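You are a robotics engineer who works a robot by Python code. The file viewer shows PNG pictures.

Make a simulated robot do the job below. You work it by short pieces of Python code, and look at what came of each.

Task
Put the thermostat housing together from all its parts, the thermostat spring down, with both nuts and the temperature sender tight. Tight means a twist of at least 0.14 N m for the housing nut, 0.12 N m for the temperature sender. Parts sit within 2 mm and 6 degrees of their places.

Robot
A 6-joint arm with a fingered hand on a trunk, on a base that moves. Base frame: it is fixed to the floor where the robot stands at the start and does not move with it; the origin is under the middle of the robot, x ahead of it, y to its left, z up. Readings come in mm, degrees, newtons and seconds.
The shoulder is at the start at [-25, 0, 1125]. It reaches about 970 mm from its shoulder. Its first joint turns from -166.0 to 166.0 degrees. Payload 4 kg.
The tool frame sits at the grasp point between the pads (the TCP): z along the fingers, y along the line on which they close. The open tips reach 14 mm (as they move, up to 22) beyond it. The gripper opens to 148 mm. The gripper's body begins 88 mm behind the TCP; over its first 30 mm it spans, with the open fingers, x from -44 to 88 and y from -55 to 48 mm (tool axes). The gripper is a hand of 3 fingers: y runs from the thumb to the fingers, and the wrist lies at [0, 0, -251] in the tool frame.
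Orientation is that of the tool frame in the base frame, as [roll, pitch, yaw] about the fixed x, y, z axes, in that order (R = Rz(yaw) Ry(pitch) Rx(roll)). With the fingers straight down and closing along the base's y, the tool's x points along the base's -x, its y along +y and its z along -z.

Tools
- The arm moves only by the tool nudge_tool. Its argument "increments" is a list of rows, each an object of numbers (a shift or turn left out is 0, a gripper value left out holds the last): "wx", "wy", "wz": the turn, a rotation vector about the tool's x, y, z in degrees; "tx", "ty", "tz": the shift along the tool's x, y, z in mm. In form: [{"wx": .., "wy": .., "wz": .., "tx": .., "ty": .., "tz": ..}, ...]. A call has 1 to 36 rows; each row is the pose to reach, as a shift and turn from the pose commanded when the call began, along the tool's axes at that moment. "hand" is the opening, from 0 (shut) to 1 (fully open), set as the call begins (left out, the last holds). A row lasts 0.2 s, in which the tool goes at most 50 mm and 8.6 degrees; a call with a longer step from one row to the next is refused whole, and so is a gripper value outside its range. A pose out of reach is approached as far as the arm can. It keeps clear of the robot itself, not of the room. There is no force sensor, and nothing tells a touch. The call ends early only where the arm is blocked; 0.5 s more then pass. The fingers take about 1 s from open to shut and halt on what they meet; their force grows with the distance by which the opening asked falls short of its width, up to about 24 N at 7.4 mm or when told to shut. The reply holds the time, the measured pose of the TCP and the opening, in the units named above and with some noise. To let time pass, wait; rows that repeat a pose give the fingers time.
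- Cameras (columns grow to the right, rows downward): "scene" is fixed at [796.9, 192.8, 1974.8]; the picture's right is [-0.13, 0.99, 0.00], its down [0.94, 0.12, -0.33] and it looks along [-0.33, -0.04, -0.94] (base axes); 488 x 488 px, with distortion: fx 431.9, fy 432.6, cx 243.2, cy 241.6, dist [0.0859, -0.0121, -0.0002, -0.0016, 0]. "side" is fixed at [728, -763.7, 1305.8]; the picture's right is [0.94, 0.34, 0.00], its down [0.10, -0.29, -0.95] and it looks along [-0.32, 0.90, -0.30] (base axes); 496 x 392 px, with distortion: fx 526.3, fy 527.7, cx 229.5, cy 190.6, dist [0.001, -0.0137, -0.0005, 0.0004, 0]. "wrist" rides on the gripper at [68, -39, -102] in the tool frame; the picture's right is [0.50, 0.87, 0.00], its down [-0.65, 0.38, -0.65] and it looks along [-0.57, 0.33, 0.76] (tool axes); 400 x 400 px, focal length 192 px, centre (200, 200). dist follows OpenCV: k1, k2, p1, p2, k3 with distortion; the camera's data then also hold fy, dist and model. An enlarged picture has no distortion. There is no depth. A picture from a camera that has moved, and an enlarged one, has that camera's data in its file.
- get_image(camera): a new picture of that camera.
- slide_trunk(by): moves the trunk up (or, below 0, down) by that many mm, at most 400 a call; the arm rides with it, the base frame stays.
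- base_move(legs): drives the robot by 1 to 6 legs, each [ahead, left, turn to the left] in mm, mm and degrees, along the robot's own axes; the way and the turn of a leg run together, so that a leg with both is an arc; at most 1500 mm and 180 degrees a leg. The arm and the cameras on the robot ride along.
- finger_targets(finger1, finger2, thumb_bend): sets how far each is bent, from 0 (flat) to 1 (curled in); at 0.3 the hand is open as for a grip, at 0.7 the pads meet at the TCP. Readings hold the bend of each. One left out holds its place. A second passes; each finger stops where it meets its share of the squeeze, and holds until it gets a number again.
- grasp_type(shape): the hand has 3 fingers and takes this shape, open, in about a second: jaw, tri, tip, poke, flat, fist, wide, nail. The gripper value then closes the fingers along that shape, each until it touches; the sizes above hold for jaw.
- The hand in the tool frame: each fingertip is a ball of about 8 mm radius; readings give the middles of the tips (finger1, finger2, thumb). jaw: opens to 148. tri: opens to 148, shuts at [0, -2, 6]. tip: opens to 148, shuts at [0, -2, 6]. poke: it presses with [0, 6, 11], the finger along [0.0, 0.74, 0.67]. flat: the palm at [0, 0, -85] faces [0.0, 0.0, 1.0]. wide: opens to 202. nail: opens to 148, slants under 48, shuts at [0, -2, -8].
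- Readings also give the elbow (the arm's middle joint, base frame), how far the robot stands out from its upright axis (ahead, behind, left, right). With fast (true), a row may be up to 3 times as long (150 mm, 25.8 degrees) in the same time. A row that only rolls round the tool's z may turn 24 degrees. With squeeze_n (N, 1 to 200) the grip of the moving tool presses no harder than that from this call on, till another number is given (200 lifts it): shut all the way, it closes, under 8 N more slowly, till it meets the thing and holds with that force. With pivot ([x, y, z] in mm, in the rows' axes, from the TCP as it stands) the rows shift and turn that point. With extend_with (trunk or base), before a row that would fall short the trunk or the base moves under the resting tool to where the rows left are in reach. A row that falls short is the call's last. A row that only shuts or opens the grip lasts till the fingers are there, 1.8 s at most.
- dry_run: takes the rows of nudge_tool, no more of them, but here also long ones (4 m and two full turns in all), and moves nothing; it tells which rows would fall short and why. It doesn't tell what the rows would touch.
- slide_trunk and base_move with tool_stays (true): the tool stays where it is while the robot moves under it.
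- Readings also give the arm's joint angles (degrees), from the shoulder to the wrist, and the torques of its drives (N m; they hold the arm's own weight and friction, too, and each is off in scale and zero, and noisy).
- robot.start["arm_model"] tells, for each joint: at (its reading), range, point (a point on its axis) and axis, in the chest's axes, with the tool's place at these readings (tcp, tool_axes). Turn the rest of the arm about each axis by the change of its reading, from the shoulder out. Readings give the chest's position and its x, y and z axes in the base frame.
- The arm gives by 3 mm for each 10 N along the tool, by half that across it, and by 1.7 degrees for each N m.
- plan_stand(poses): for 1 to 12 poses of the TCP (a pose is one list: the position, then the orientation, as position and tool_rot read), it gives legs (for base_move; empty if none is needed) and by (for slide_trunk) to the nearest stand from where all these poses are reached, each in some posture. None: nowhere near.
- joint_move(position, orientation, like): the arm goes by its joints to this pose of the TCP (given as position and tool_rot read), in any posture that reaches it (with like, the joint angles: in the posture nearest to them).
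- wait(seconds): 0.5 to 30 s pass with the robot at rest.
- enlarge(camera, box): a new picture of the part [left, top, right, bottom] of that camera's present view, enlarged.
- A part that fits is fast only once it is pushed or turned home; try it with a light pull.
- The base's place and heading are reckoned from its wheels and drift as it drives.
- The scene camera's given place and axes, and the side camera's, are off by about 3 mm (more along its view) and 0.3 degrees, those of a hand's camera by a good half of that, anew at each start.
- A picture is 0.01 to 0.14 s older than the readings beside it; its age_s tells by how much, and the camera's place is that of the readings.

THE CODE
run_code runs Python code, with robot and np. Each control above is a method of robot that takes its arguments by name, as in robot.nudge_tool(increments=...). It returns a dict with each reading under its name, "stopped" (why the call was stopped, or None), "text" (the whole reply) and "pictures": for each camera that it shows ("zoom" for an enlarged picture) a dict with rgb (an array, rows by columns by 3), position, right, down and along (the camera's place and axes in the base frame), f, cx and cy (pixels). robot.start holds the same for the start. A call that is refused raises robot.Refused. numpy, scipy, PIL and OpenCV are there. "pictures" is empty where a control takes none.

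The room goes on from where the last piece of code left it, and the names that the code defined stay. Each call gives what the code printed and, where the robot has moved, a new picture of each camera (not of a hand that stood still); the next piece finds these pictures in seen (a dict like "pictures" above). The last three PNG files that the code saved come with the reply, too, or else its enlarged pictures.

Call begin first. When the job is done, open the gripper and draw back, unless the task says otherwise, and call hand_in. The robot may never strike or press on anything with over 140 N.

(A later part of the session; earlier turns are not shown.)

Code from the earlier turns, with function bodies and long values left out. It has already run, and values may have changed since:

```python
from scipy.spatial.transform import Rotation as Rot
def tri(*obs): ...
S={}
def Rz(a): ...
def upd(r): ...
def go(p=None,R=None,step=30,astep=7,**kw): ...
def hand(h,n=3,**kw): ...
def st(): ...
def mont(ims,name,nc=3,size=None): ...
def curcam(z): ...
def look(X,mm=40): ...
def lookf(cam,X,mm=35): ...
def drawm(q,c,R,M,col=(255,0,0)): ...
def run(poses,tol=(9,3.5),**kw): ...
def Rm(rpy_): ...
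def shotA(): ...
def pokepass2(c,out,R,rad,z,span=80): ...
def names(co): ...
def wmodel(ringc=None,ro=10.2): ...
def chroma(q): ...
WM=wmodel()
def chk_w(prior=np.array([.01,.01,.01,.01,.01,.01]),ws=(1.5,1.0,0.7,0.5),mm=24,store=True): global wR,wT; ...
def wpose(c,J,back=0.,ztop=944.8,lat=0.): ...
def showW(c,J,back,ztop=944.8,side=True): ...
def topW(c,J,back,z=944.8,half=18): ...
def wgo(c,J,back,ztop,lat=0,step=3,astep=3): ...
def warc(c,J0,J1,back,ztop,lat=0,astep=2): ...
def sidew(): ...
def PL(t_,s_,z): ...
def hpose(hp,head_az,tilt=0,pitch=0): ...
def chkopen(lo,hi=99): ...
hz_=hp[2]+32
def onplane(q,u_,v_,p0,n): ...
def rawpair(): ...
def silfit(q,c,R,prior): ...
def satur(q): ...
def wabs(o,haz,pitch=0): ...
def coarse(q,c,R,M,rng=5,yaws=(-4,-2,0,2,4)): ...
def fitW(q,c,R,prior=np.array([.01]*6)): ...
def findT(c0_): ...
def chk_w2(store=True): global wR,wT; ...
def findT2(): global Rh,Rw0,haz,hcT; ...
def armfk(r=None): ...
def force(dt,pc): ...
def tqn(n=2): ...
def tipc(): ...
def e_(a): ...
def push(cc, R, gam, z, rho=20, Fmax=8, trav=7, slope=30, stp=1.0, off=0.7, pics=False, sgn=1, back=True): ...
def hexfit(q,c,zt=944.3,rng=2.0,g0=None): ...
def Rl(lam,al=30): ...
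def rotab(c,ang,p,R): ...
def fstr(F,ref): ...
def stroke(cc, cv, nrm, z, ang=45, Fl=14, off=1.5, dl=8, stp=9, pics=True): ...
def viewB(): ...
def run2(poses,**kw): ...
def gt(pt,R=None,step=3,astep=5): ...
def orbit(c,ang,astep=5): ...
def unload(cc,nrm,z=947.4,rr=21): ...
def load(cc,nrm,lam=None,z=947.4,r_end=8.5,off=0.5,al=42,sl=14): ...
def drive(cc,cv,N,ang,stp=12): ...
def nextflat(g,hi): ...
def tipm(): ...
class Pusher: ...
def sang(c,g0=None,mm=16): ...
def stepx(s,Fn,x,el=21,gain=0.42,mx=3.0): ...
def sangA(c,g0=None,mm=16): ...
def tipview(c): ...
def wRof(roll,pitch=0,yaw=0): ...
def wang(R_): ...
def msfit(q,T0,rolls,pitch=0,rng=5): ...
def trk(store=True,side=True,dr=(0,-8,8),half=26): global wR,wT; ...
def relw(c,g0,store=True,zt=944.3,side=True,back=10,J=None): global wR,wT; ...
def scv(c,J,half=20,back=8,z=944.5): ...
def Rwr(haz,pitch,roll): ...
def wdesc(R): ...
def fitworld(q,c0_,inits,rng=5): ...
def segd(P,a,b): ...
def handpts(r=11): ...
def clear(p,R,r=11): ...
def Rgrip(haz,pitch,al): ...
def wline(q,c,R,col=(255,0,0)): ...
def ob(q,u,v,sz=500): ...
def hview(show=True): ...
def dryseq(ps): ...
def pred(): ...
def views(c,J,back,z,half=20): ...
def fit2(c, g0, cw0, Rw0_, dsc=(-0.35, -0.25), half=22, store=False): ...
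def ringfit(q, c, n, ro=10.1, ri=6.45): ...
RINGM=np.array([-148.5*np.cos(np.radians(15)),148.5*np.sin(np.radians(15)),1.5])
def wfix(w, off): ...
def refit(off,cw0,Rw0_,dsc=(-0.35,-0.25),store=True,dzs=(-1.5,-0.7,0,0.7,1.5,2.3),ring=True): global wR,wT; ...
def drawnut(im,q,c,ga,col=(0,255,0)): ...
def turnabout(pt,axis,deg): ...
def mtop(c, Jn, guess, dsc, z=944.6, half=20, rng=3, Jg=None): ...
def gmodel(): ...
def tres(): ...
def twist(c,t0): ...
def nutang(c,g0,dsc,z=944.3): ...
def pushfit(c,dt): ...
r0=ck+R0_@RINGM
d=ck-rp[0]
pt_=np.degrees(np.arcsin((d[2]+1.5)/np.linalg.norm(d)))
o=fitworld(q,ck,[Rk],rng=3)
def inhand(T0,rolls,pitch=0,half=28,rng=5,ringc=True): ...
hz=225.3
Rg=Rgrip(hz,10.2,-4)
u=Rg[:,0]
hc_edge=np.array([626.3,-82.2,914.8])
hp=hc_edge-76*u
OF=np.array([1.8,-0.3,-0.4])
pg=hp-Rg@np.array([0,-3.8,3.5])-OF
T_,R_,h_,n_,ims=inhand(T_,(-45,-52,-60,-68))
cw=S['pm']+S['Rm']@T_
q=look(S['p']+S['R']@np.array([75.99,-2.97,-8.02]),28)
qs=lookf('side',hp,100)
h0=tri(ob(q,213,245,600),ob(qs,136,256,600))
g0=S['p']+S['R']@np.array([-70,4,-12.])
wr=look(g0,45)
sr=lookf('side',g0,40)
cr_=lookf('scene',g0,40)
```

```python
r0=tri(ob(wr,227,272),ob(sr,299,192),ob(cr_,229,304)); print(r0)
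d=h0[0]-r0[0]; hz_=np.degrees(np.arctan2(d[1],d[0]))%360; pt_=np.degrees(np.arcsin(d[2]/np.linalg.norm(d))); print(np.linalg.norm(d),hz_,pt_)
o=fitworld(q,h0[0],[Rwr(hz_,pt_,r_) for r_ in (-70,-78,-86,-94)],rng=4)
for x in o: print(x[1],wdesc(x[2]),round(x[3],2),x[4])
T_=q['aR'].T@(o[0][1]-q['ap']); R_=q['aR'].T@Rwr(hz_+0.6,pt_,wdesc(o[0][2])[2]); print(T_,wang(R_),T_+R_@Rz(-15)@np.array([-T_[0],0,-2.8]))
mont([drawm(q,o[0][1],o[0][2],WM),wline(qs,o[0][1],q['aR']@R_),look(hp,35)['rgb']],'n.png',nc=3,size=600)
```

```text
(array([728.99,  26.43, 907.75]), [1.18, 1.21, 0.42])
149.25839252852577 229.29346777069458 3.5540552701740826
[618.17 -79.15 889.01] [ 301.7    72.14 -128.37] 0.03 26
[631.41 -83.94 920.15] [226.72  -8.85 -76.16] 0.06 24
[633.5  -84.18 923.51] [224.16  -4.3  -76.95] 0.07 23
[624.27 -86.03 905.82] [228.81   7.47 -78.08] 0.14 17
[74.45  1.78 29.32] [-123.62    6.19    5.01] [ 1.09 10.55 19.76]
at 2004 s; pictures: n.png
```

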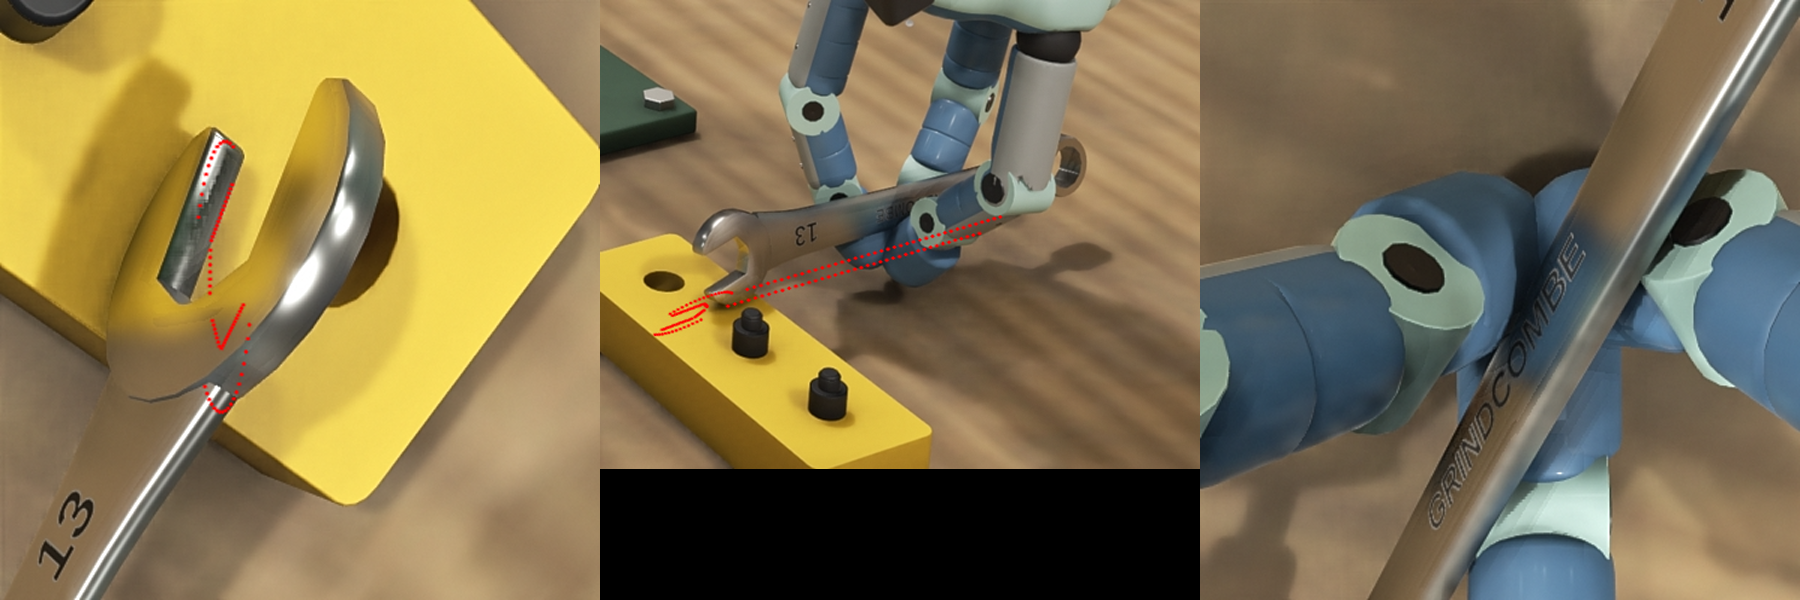

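```python
ims=[]
for o_ in (7,11,14.5):
    hand(o_/148,n=3); print(S['r']['opening'],S['r']['fingertips'])
    ims.append(lookf('side',hp,100)['rgb'])
    if S['r']['opening']>11.5: break
ims+= [look(hp,60)['rgb']]
mont(ims,'n.png',nc=2,size=600)
```

```text
6.7 [[10.0, 5.9, 5.9], [-10.0, 5.3, 5.3], [-0.2, -12.4, 5.8]]
10.4 [[10.6, 7.1, 6.4], [-12.4, 7.5, 5.4], [0.3, -13.9, 6.0]]
13.6 [[12.9, 8.6, 6.2], [-12.8, 8.4, 6.5], [0.1, -14.4, 5.7]]
at 2007 s; pictures: scene, wrist, side, n.png
```

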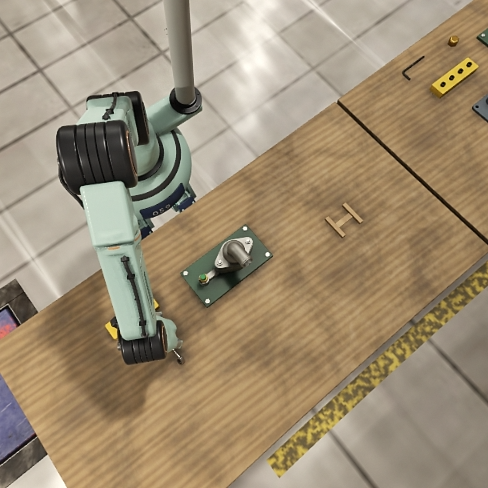

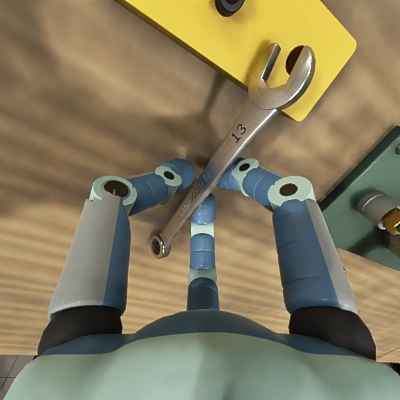

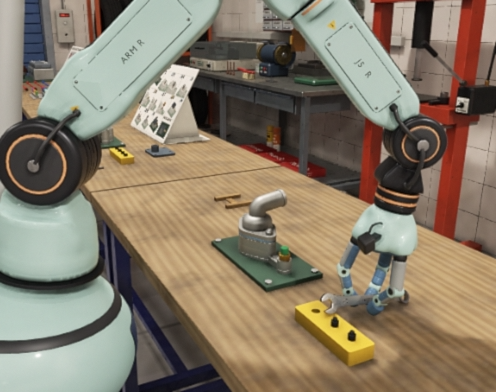

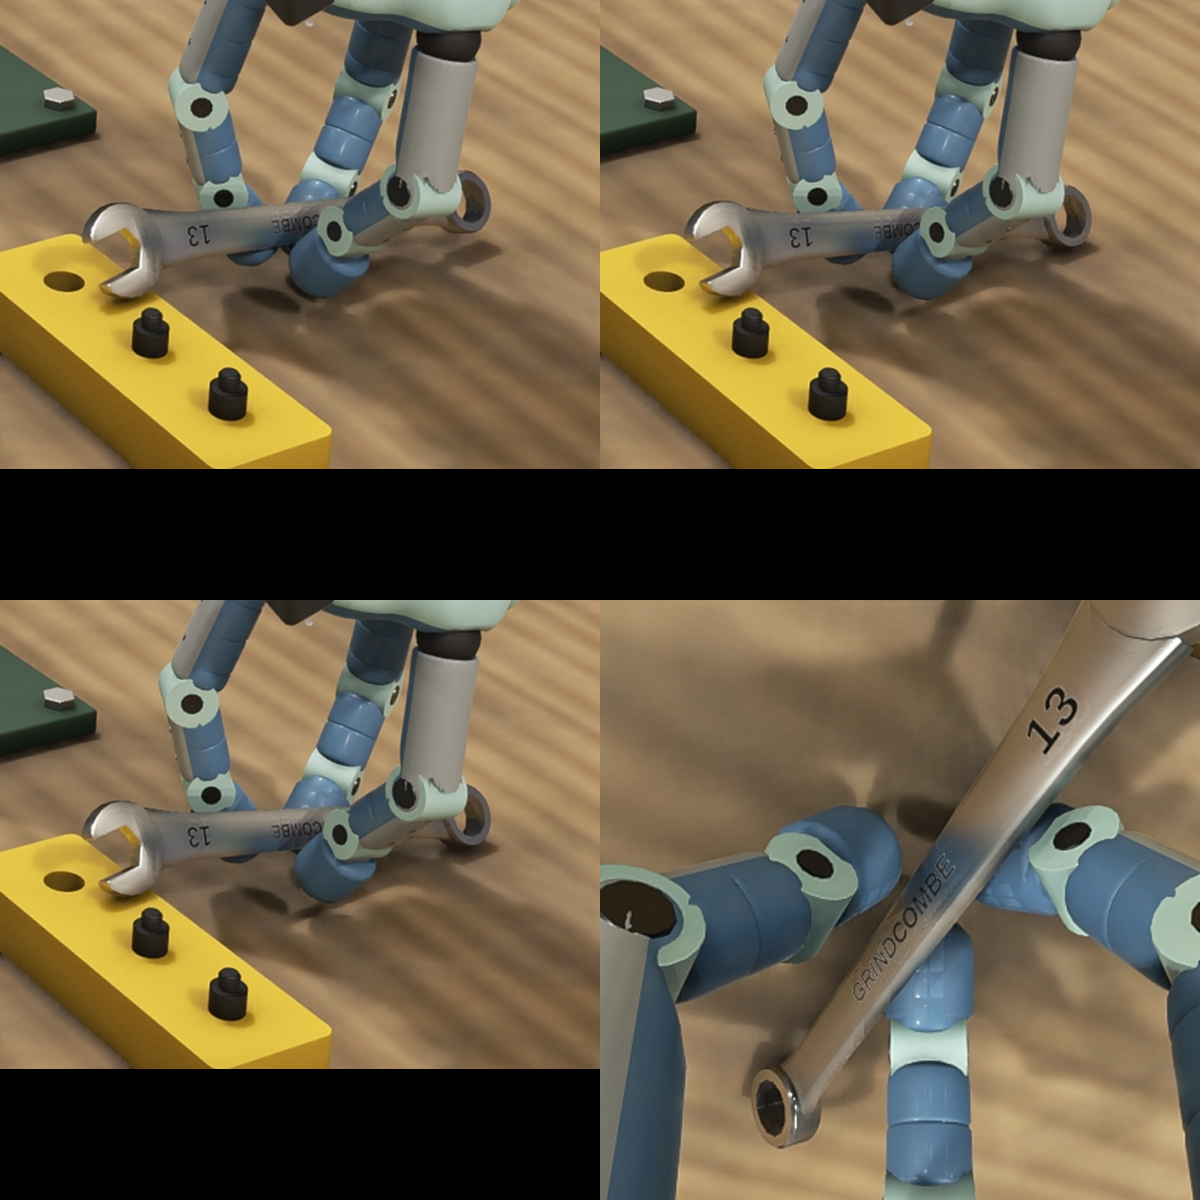

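```python
q=look(np.array([630,-84,915.]),28); s1=lookf('side',np.array([630,-84,915.]),28)
g0=S['p']+S['R']@np.array([-72,0,4.]); wr=look(g0,30); sr=lookf('side',g0,30); cr_=lookf('scene',g0,30)
mont([q['rgb'],s1['rgb'],look(hp,30)['rgb'],wr['rgb'],sr['rgb'],cr_['rgb']],'n.png',nc=3,size=500)
```

```text
at 2007 s; pictures: n.png
```

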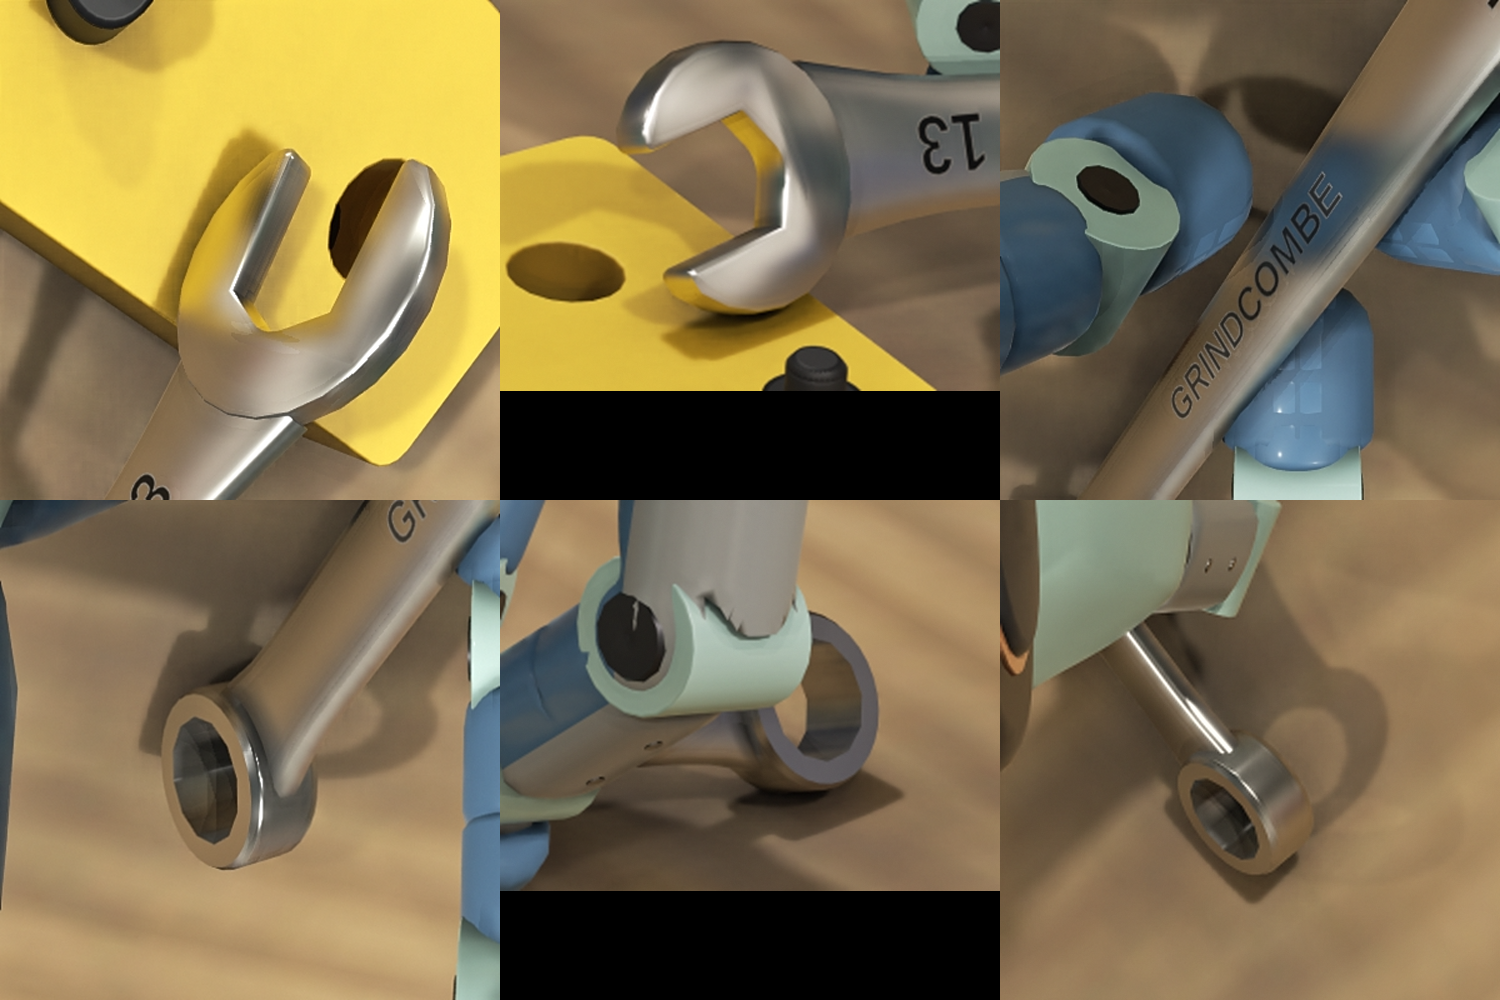

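```python
def kab(pts):
    Pm=np.array([[12.8,7.0,0],[12.8,-7.0,0],[-2.6,-6.8,0],[-2.6,6.8,0],RINGM]); Pw=np.array([x[0] for x in pts]); print([x[1] for x in pts])
    R=Rot.align_vectors(Pw-Pw.mean(0),Pm-Pm.mean(0))[0].as_matrix(); c=Pw.mean(0)-R@Pm.mean(0); print(c,wdesc(R),np.abs(Pw-(c+Pm@R.T)).max(1)); return c,R
ck,Rk=kab([tri(ob(q,286,152),ob(s1,194,275)),tri(ob(q,409,162),ob(s1,150,147)),tri(ob(q,331,314),ob(s1,244,109)),tri(ob(q,231,290),ob(s1,283,227)),tri(ob(wr,204,281),ob(sr,317,198),ob(cr_,223,318))])
pa=q['ap']; T_=q['aR'].T@(ck-pa); R_=q['aR'].T@Rk; print(T_,wang(R_),T_+R_@Rz(-15)@np.array([-T_[0],0,-2.8]))
print(S['pm']-S['p'],pa-S['p'])
mont([drawm(q,ck,Rk,WM),drawm(s1,ck,Rk,WM),wline(look(hp,50),ck,Rk)],'n.png',nc=3,size=500)
```

```text
[[0.58, 0.58], [0.68, 0.68], [0.77, 0.77], [0.62, 0.62], [0.86, 0.54, 0.41]]
[628.74 -80.48 916.32] [225.91  10.14 -61.08] [0.71 0.68 0.51 0.64 0.04]
[72.82 -4.71  0.94] [-57.01  -0.08   0.56] [ 0.03 -1.65  2.57]
[ 0.54 -0.33 -0.44] [ 0.93 -0.32 -0.64]
at 2007 s; pictures: n.png
```

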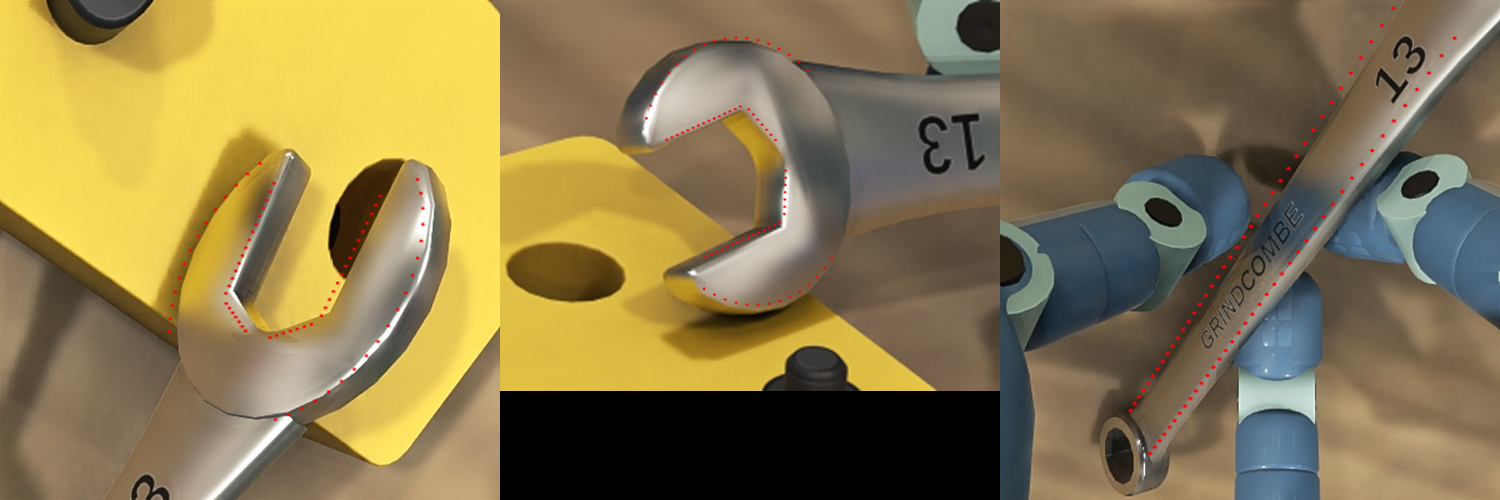

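```python
go(S['p']-3.2*S['R'][:,1]-2.6*S['R'][:,2],S['R'],step=1.0)
q=look(np.array([630,-84,915.]),28); s1=lookf('side',np.array([630,-84,915.]),28)
g0=S['p']+S['R']@np.array([-72,0,4.]); wr=look(g0,30); sr=lookf('side',g0,30); cr_=lookf('scene',g0,30)
mont([q['rgb'],s1['rgb'],look(hp,30)['rgb'],wr['rgb'],sr['rgb'],cr_['rgb']],'n.png',nc=3,size=500); st()
```

```text
pos [678.6 -27.7 905.9] err [ 0.85  0.14 -1.87] rerr [ 0.07 -0.07  0.1 ] phi 134.7 open 13.6 tips [[12.9, 8.6, 6.2], [-12.3, 6.9, 5.7], [0.1, -14.4, 5.7]] q [26.8, 31.5, 0.0, 102.1, 2.8, 50.3, -119.6]
at 2008 s; pictures: scene, wrist, side, n.png
```

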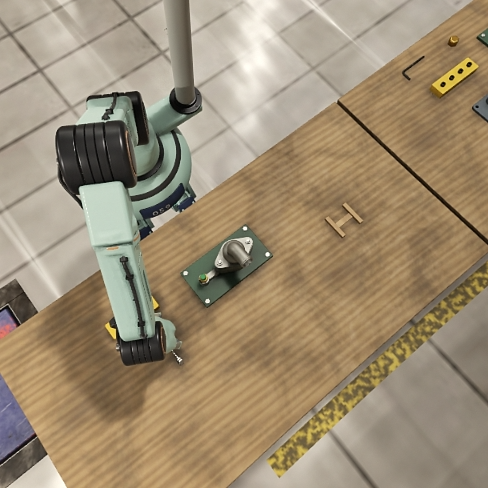

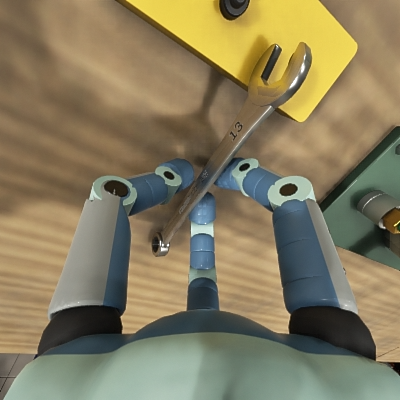

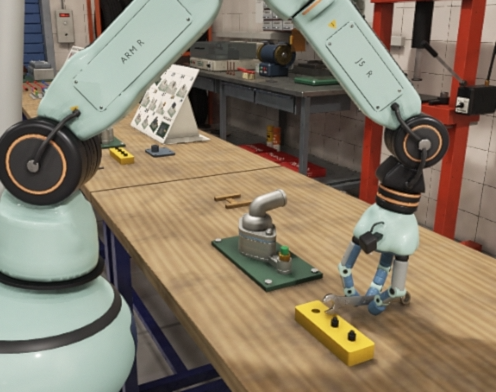

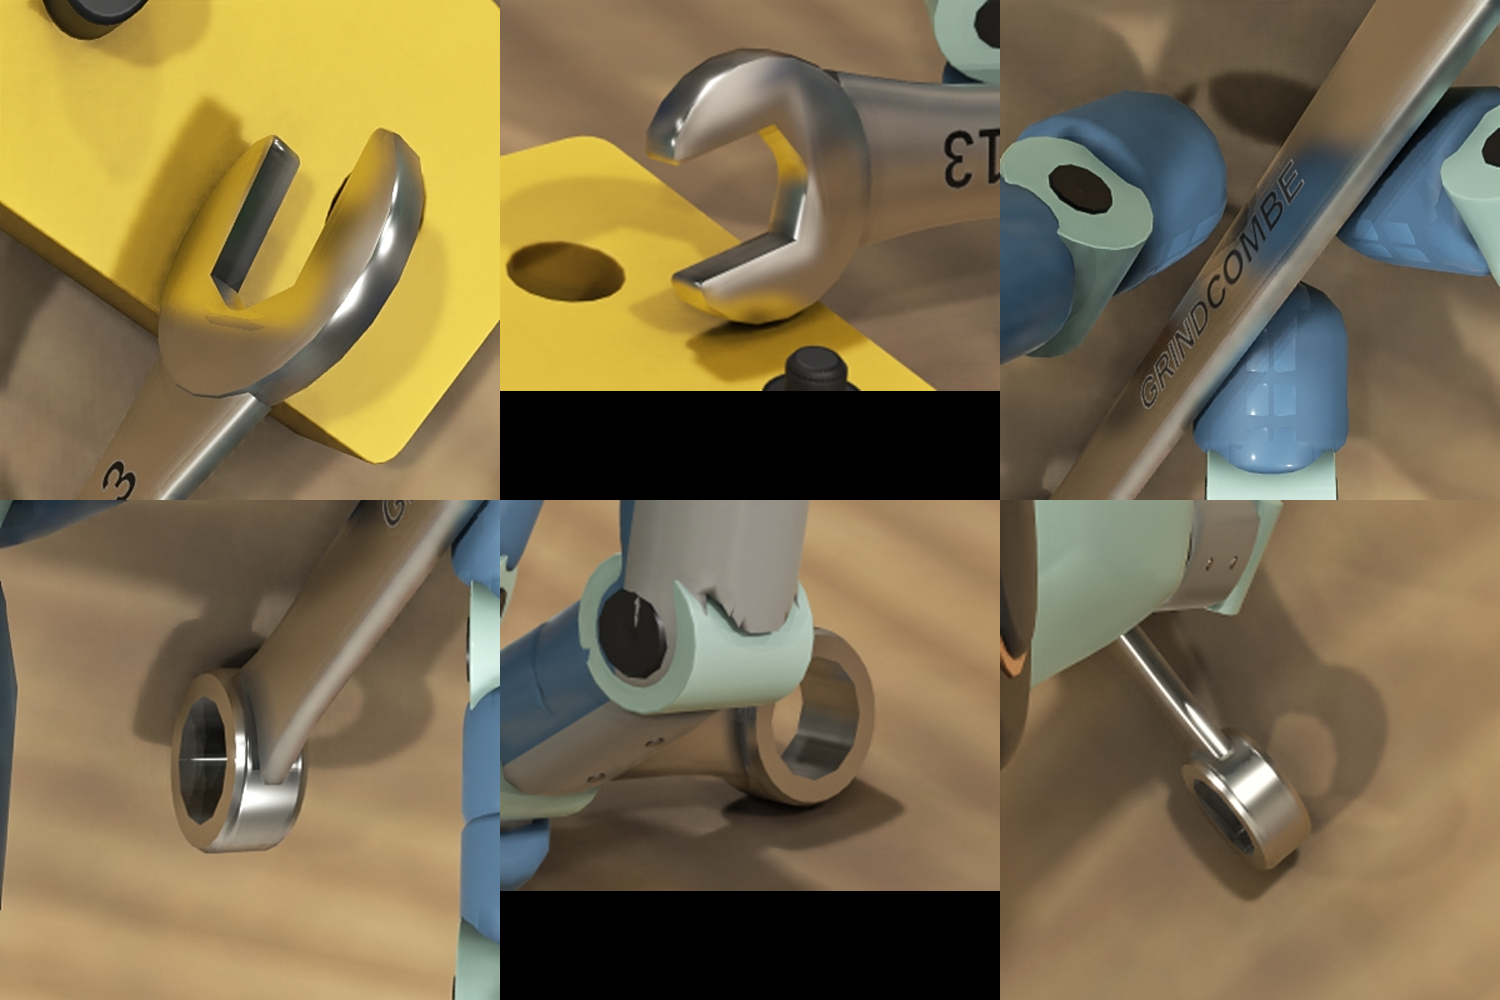

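```python
ck,Rk=kab([tri(ob(q,272,138),ob(s1,205,284)),tri(ob(q,376,131),ob(s1,180,158)),tri(ob(q,291,287),ob(s1,275,125)),tri(ob(q,210,275),ob(s1,298,239)),tri(ob(wr,203,262),ob(sr,315,216),ob(cr_,224,317))])
pa=q['ap']; T_=q['aR'].T@(ck-pa); R_=q['aR'].T@Rk; h_=T_+R_@Rz(-15)@np.array([-T_[0],0,-2.8]); print(T_,wang(R_),h_)
```

```text
[[0.78, 0.78], [0.66, 0.66], [0.66, 0.66], [0.76, 0.76], [0.98, 0.56, 0.5]]
[631.75 -83.31 916.89] [226.41  10.68 -74.01] [0.58 0.57 0.62 0.64 0.18]
[72.66 -6.29  1.9 ] [-69.85  -0.63   1.  ] [ 0.07 -2.39  3.66]
at 2008 s; pictures: none, as the robot has not moved
```

```python
go(S['p']-1.2*S['R'][:,2]-0.3*S['R'][:,1],S['R'],step=1.0)
hand(0,n=1,squeeze_n=7.5); print(S['r']['opening'],S['r']['fingertips'])
run([(S['p'],S['R'])]*4); st()
def six():
    global q,s1,wr,sr,cr_
    h0=S['p']+S['R']@np.array([72.7,-6,3.]); q=look(h0,28); s1=lookf('side',h0,28)
    g0=S['p']+S['R']@np.array([-75,-3,4.]); wr=look(g0,30); sr=lookf('side',g0,30); cr_=lookf('scene',g0,30)
    mont([q['rgb'],s1['rgb'],look(S['p']+S['R']@np.array([0,-3,4.]),30)['rgb'],wr['rgb'],sr['rgb'],cr_['rgb']],'n.png',nc=3,size=500)
six()
```

```text
3.4 [[7.8, 4.6, 5.5], [-5.8, 4.7, 6.5], [-0.1, -11.6, 6.1]]
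pos [680.  -28.4 908. ] err [ 1.83 -0.44 -0.93] rerr [ 0.07 -0.07  0.1 ] phi 134.7 open 3.6 tips [[7.3, 4.2, 4.8], [-5.8, 5.1, 5.1], [0.1, -10.0, 6.2]] q [27.0, 31.4, 0.0, 101.9, 2.8, 50.5, -119.8]
at 2011 s; pictures: scene, wrist, side, n.png
```

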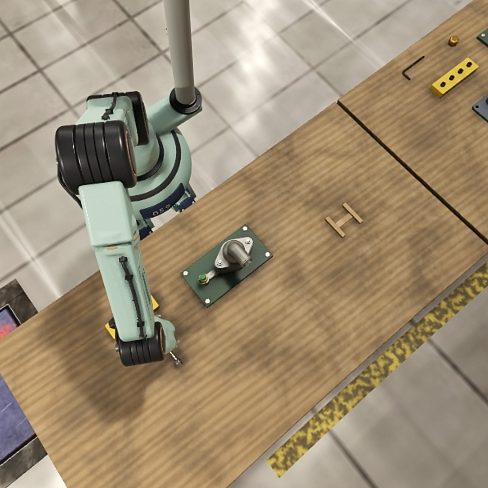

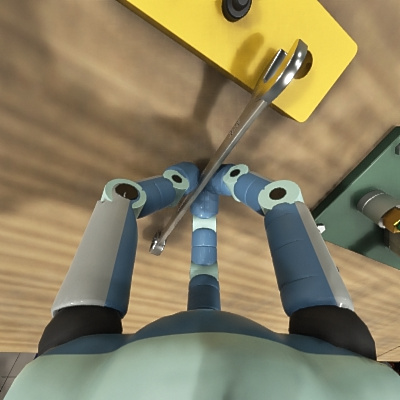

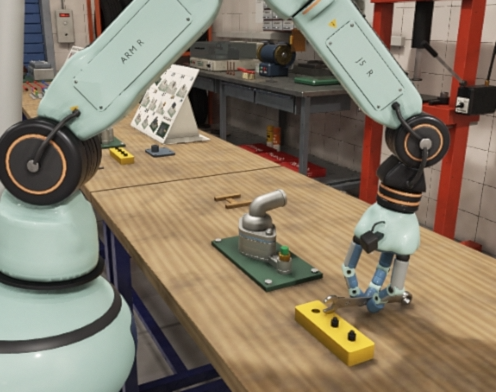

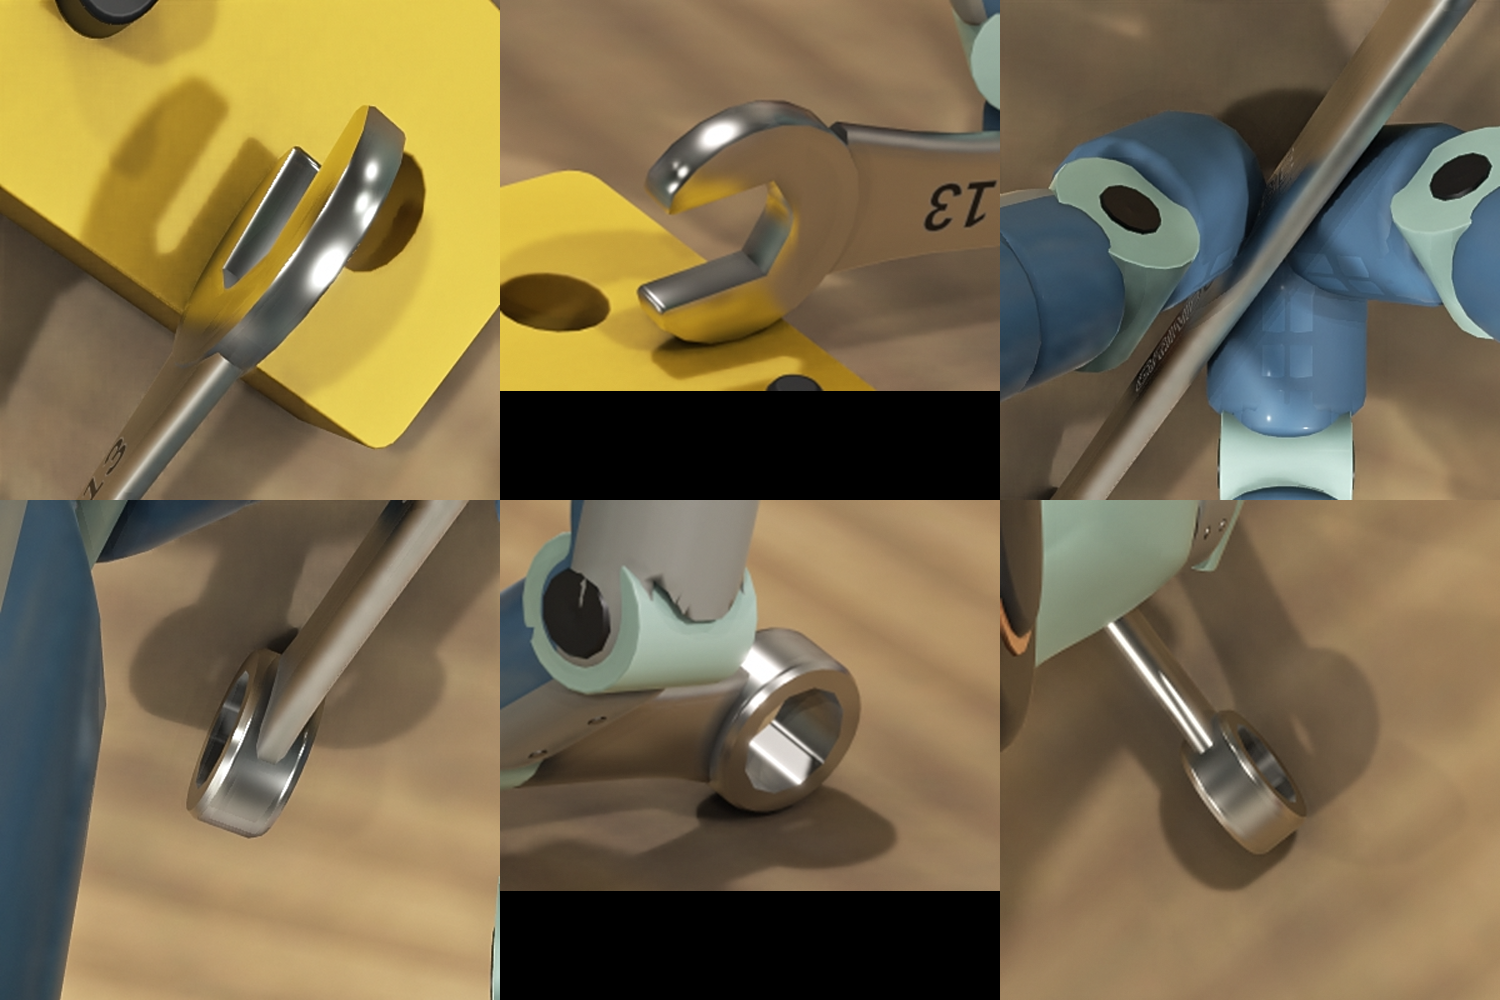

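```python
go(S['p']+[0,0,8],S['R'],step=3); i0=hview()
upd(robot.wait(seconds=5)); i1=hview()
six(); import shutil; shutil.copy('n.png','n0.png')
mont(i0+i1,'n1.png',nc=4,size=380)
```

```text
t 2012 3.6 [[7.3, 4.2, 4.8], [-5.8, 5.1, 5.1], [0.1, -10.0, 6.2]]
t 2017 2.7 [[7.3, 6.5, 5.5], [-5.0, 6.3, 6.4], [0.1, -10.0, 6.2]]
at 2017 s; pictures: scene, wrist, side, n.png, n0.png, n1.png
```

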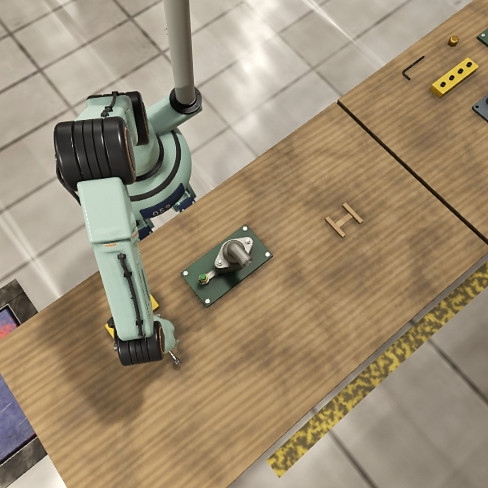

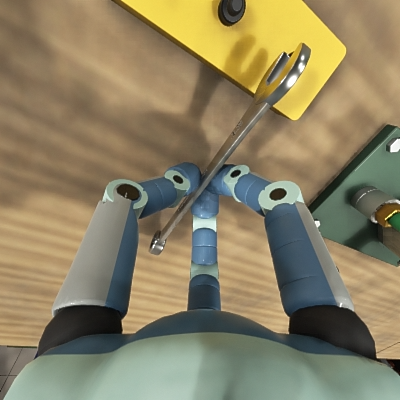

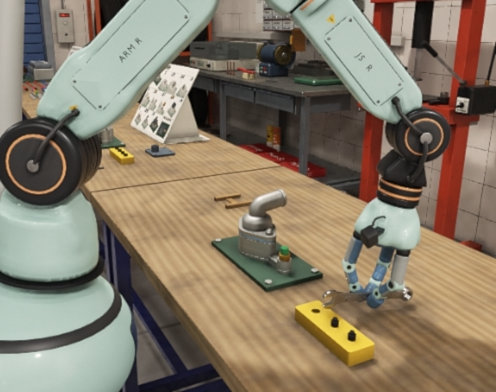

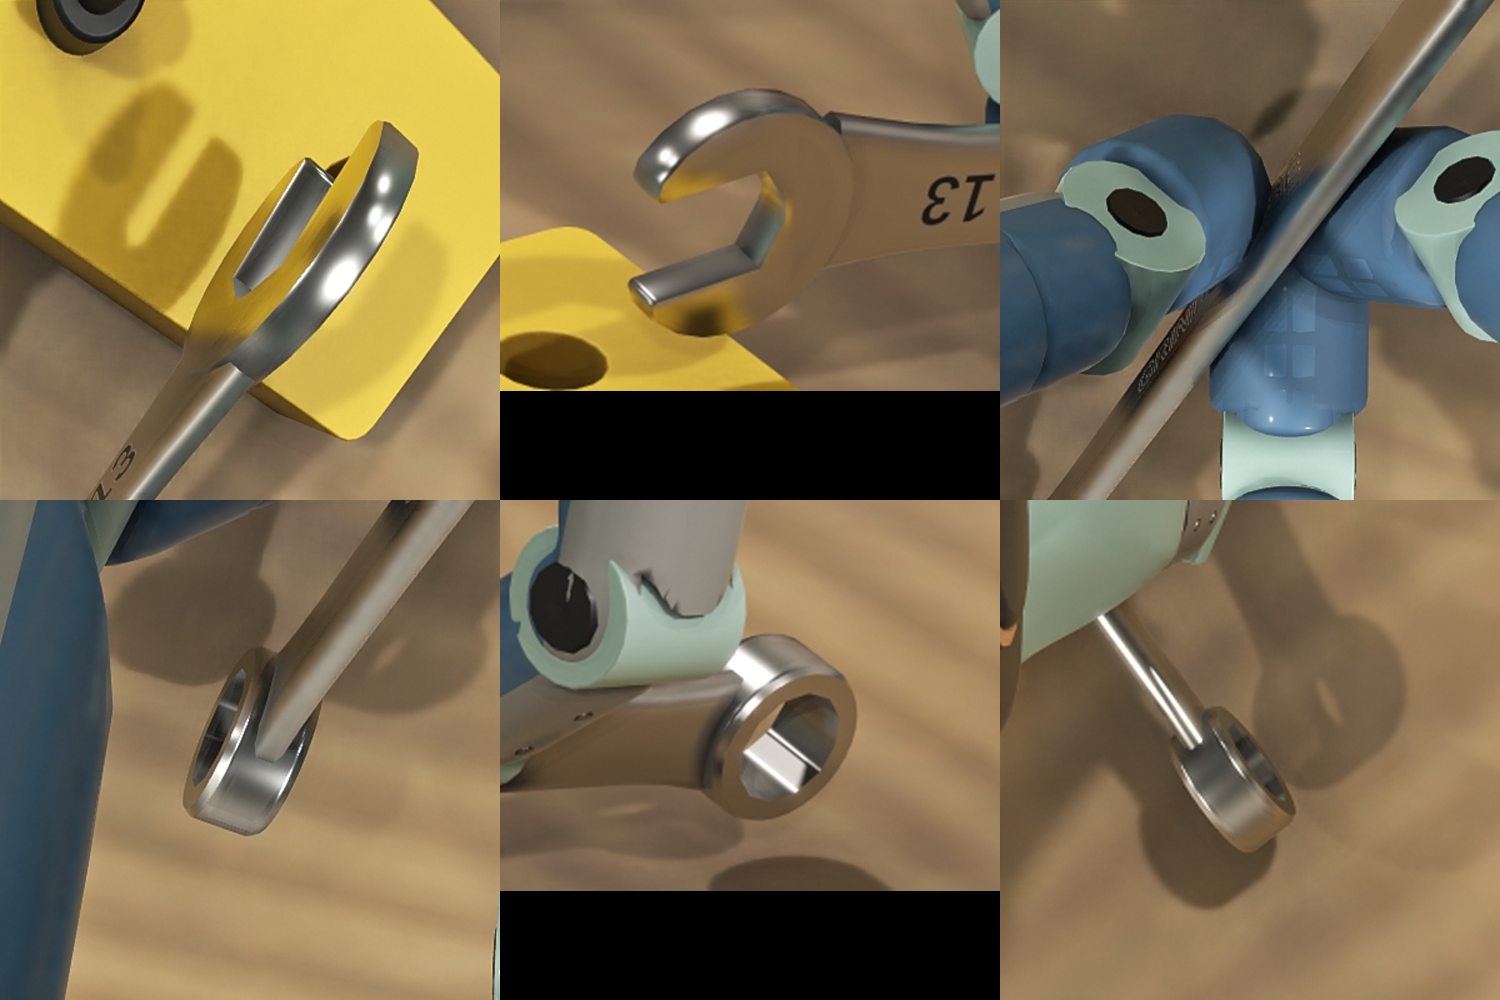

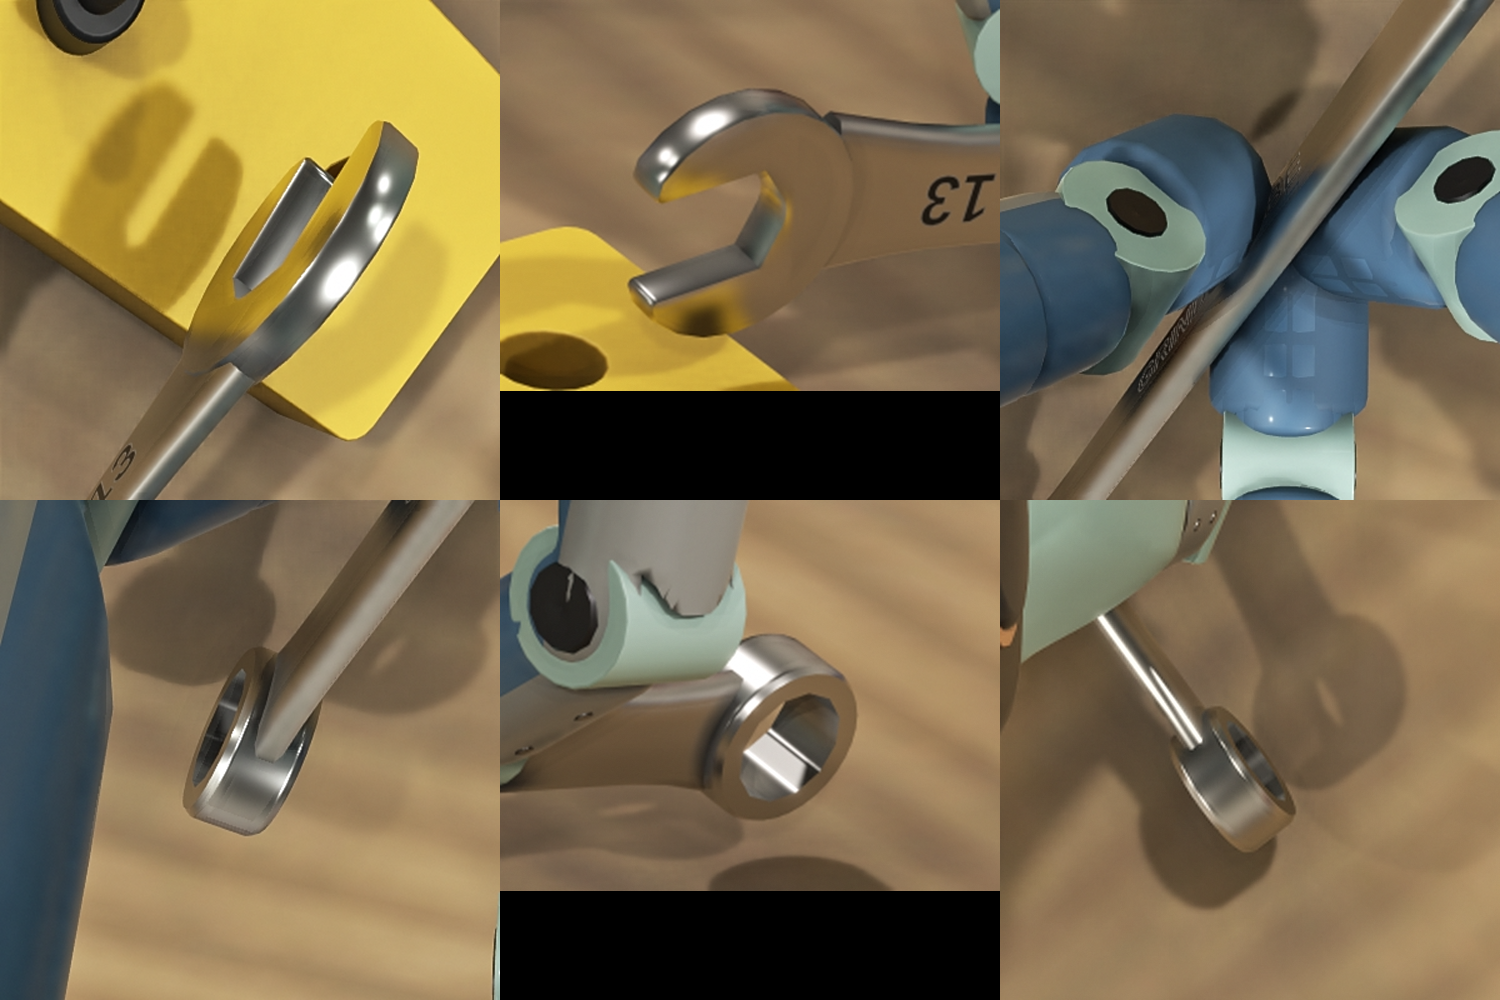

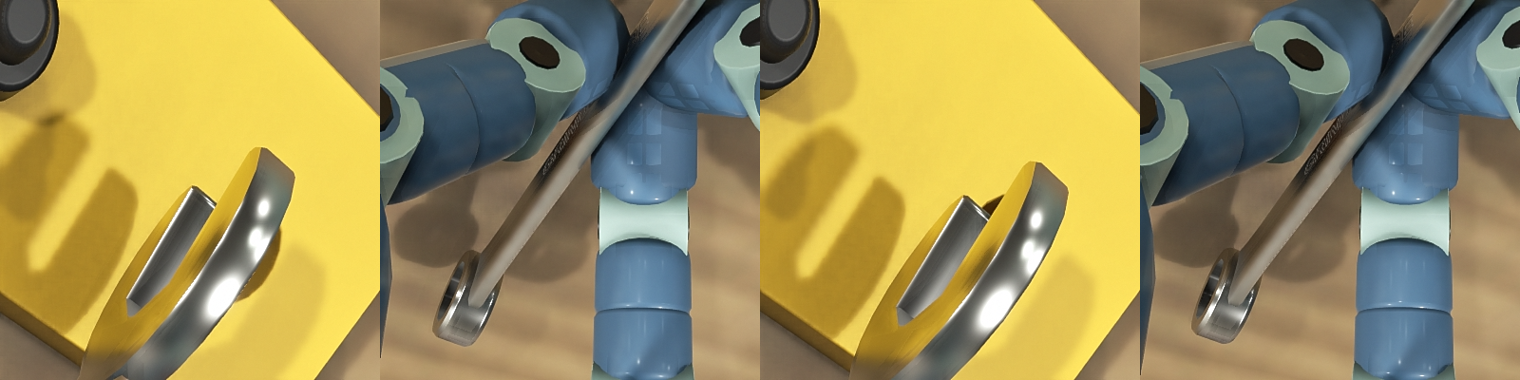

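```python
Pm=np.array([[12.8,7.0,0],[12.8,-7.0,0],[-2.6,6.8,0],RINGM])
pts=[tri(ob(q,305,159),ob(s1,152,305)),tri(ob(q,380,123),ob(s1,162,203)),tri(ob(q,233,278),ob(s1,255,263)),tri(ob(wr,219,228),ob(sr,289,236))]
Pw=np.array([x[0] for x in pts]); print([x[1] for x in pts])
Rk=Rot.align_vectors(Pw-Pw.mean(0),Pm-Pm.mean(0))[0].as_matrix(); ck=Pw.mean(0)-Rk@Pm.mean(0); print(ck,wdesc(Rk),np.abs(Pw-(ck+Pm@Rk.T)).max(1))
T_=q['aR'].T@(ck-q['ap']); R_=q['aR'].T@Rk; h_=T_+R_@Rz(-15)@np.array([-T_[0],0,-2.8]); print(T_,wang(R_),h_)
mont([drawm(q,ck,Rk,WM),drawm(s1,ck,Rk,WM)],'n.png',nc=2,size=500); st()
```

```text
[[0.24, 0.24], [0.84, 0.84], [0.06, 0.06], [0.67, 0.67]]
[630.84 -83.34 923.41] [224.39  10.13 -96.99] [0.47 0.52 0.69 0.29]
[73.23 -3.68  4.62] [-93.2    0.03  -0.94] [-0.04 -2.08  4.42]
pos [680.9 -29.5 914.9] err [ 2.73 -1.54 -2.03] rerr [ 0.07 -0.07  0.1 ] phi 134.7 open 2.7 tips [[7.3, 6.5, 5.5], [-5.0, 6.3, 6.4], [0.1, -10.0, 6.2]] q [27.1, 30.6, 0.0, 101.9, 2.8, 51.4, -119.8]
at 2017 s; pictures: n.png
```

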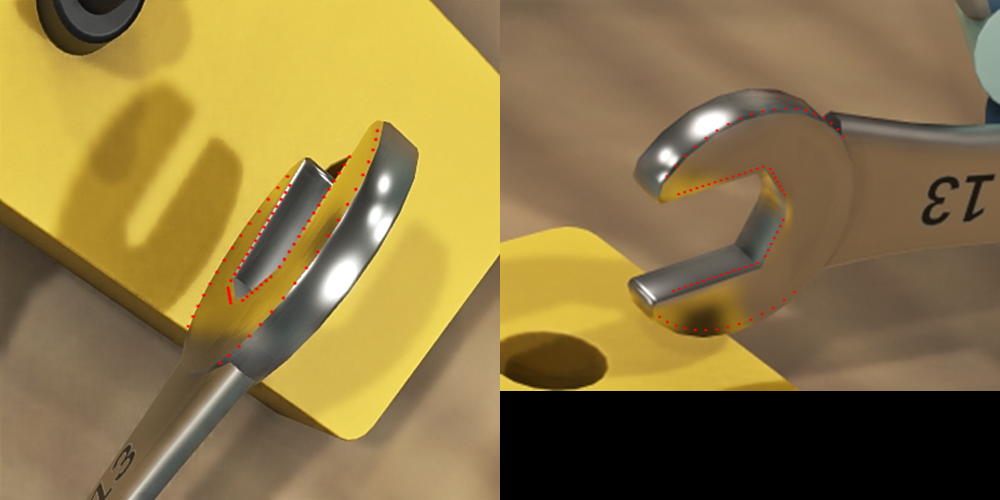

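```python
wT,wR=T_,R_
run([(S['p'],S['R'])]*3,squeeze_n=11); print(S['r']['opening'],S['r']['fingertips'])
way=[(S['p']+[15,15,10],S['R']),(np.array([735,70,925.]),Rgrip(225,3,15)),(np.array([680,200,935.]),Rgrip(225,0,45)),(np.array([600,270,942.]),Rgrip(235,0,75))]
print(dryseq(way))
for p,R in way: print(p,clear(p,R))
for p,R in way: go(p,R,step=18,astep=6)
st(); ims=hview()
off=np.array([1.5,-1.0,-1.0]); cw=S['p']+off+S['R']@wT
c2_,R2_,ims2=refit(off,cw,S['R']@wR,dsc=(0,0),store=False,dzs=(-2,-1,0,1,2))
T_=S['R'].T@(c2_-S['p']-off); R_=S['R'].T@R2_; print(T_,wang(R_),T_+R_@Rz(-15)@np.array([-T_[0],0,-2.8]))
mont(ims2+ims,'n.png',nc=3,size=450)
```

```text
2.7 [[6.6, 5.5, 5.0], [-5.0, 6.3, 6.4], [-0.5, -9.2, 6.4]]
every row is in reach
[693.17 -12.96 926.93] bench/f2 32 tray/f1 66 peg/f1 86 plate/f1 114
[735.  70. 925.] bench/f2 29 plate/f1 111 tray/f1 146 hex/f1 149
[680. 200. 935.] bench/f1 39 pipe/cam 72 dome/cam 119 plate/f1 126
[600. 270. 942.] bench/palm 41 pipe/cam 66 dome/cam 100 plate/palm 100
pos [602.6 268.4 941.8] err [ 2.6 -1.6 -0.2] rerr [-0.08  0.06 -0.1 ] phi 145.3 open 3.2 tips [[6.0, 6.4, 4.7], [-5.7, 6.4, 5.5], [-0.2, -8.8, 5.1]] q [-28.7, 57.6, 0.0, 77.2, -68.9, 91.7, -35.3]
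t 2024 3.2 [[6.0, 6.4, 4.7], [-5.7, 6.4, 5.5], [-0.2, -8.8, 5.1]]
head [562.93 206.01 942.05] [234.6   -2.37 -14.44] 0.09 [76, 62] 2nd [563.   206.01 942.19] [234.84   1.31 -17.81] [76, 40]
ring (array([649.28, 326.85, 946.75]), [0.58, 0.58]) 148.6 -> [234.59  -1.25 -14.44]
[73.72 -2.19  4.1 ] [-89.44  -0.07  -1.31] [-0.04 -1.08  4.22]
at 2024 s; pictures: scene, wrist, side, n.png
```

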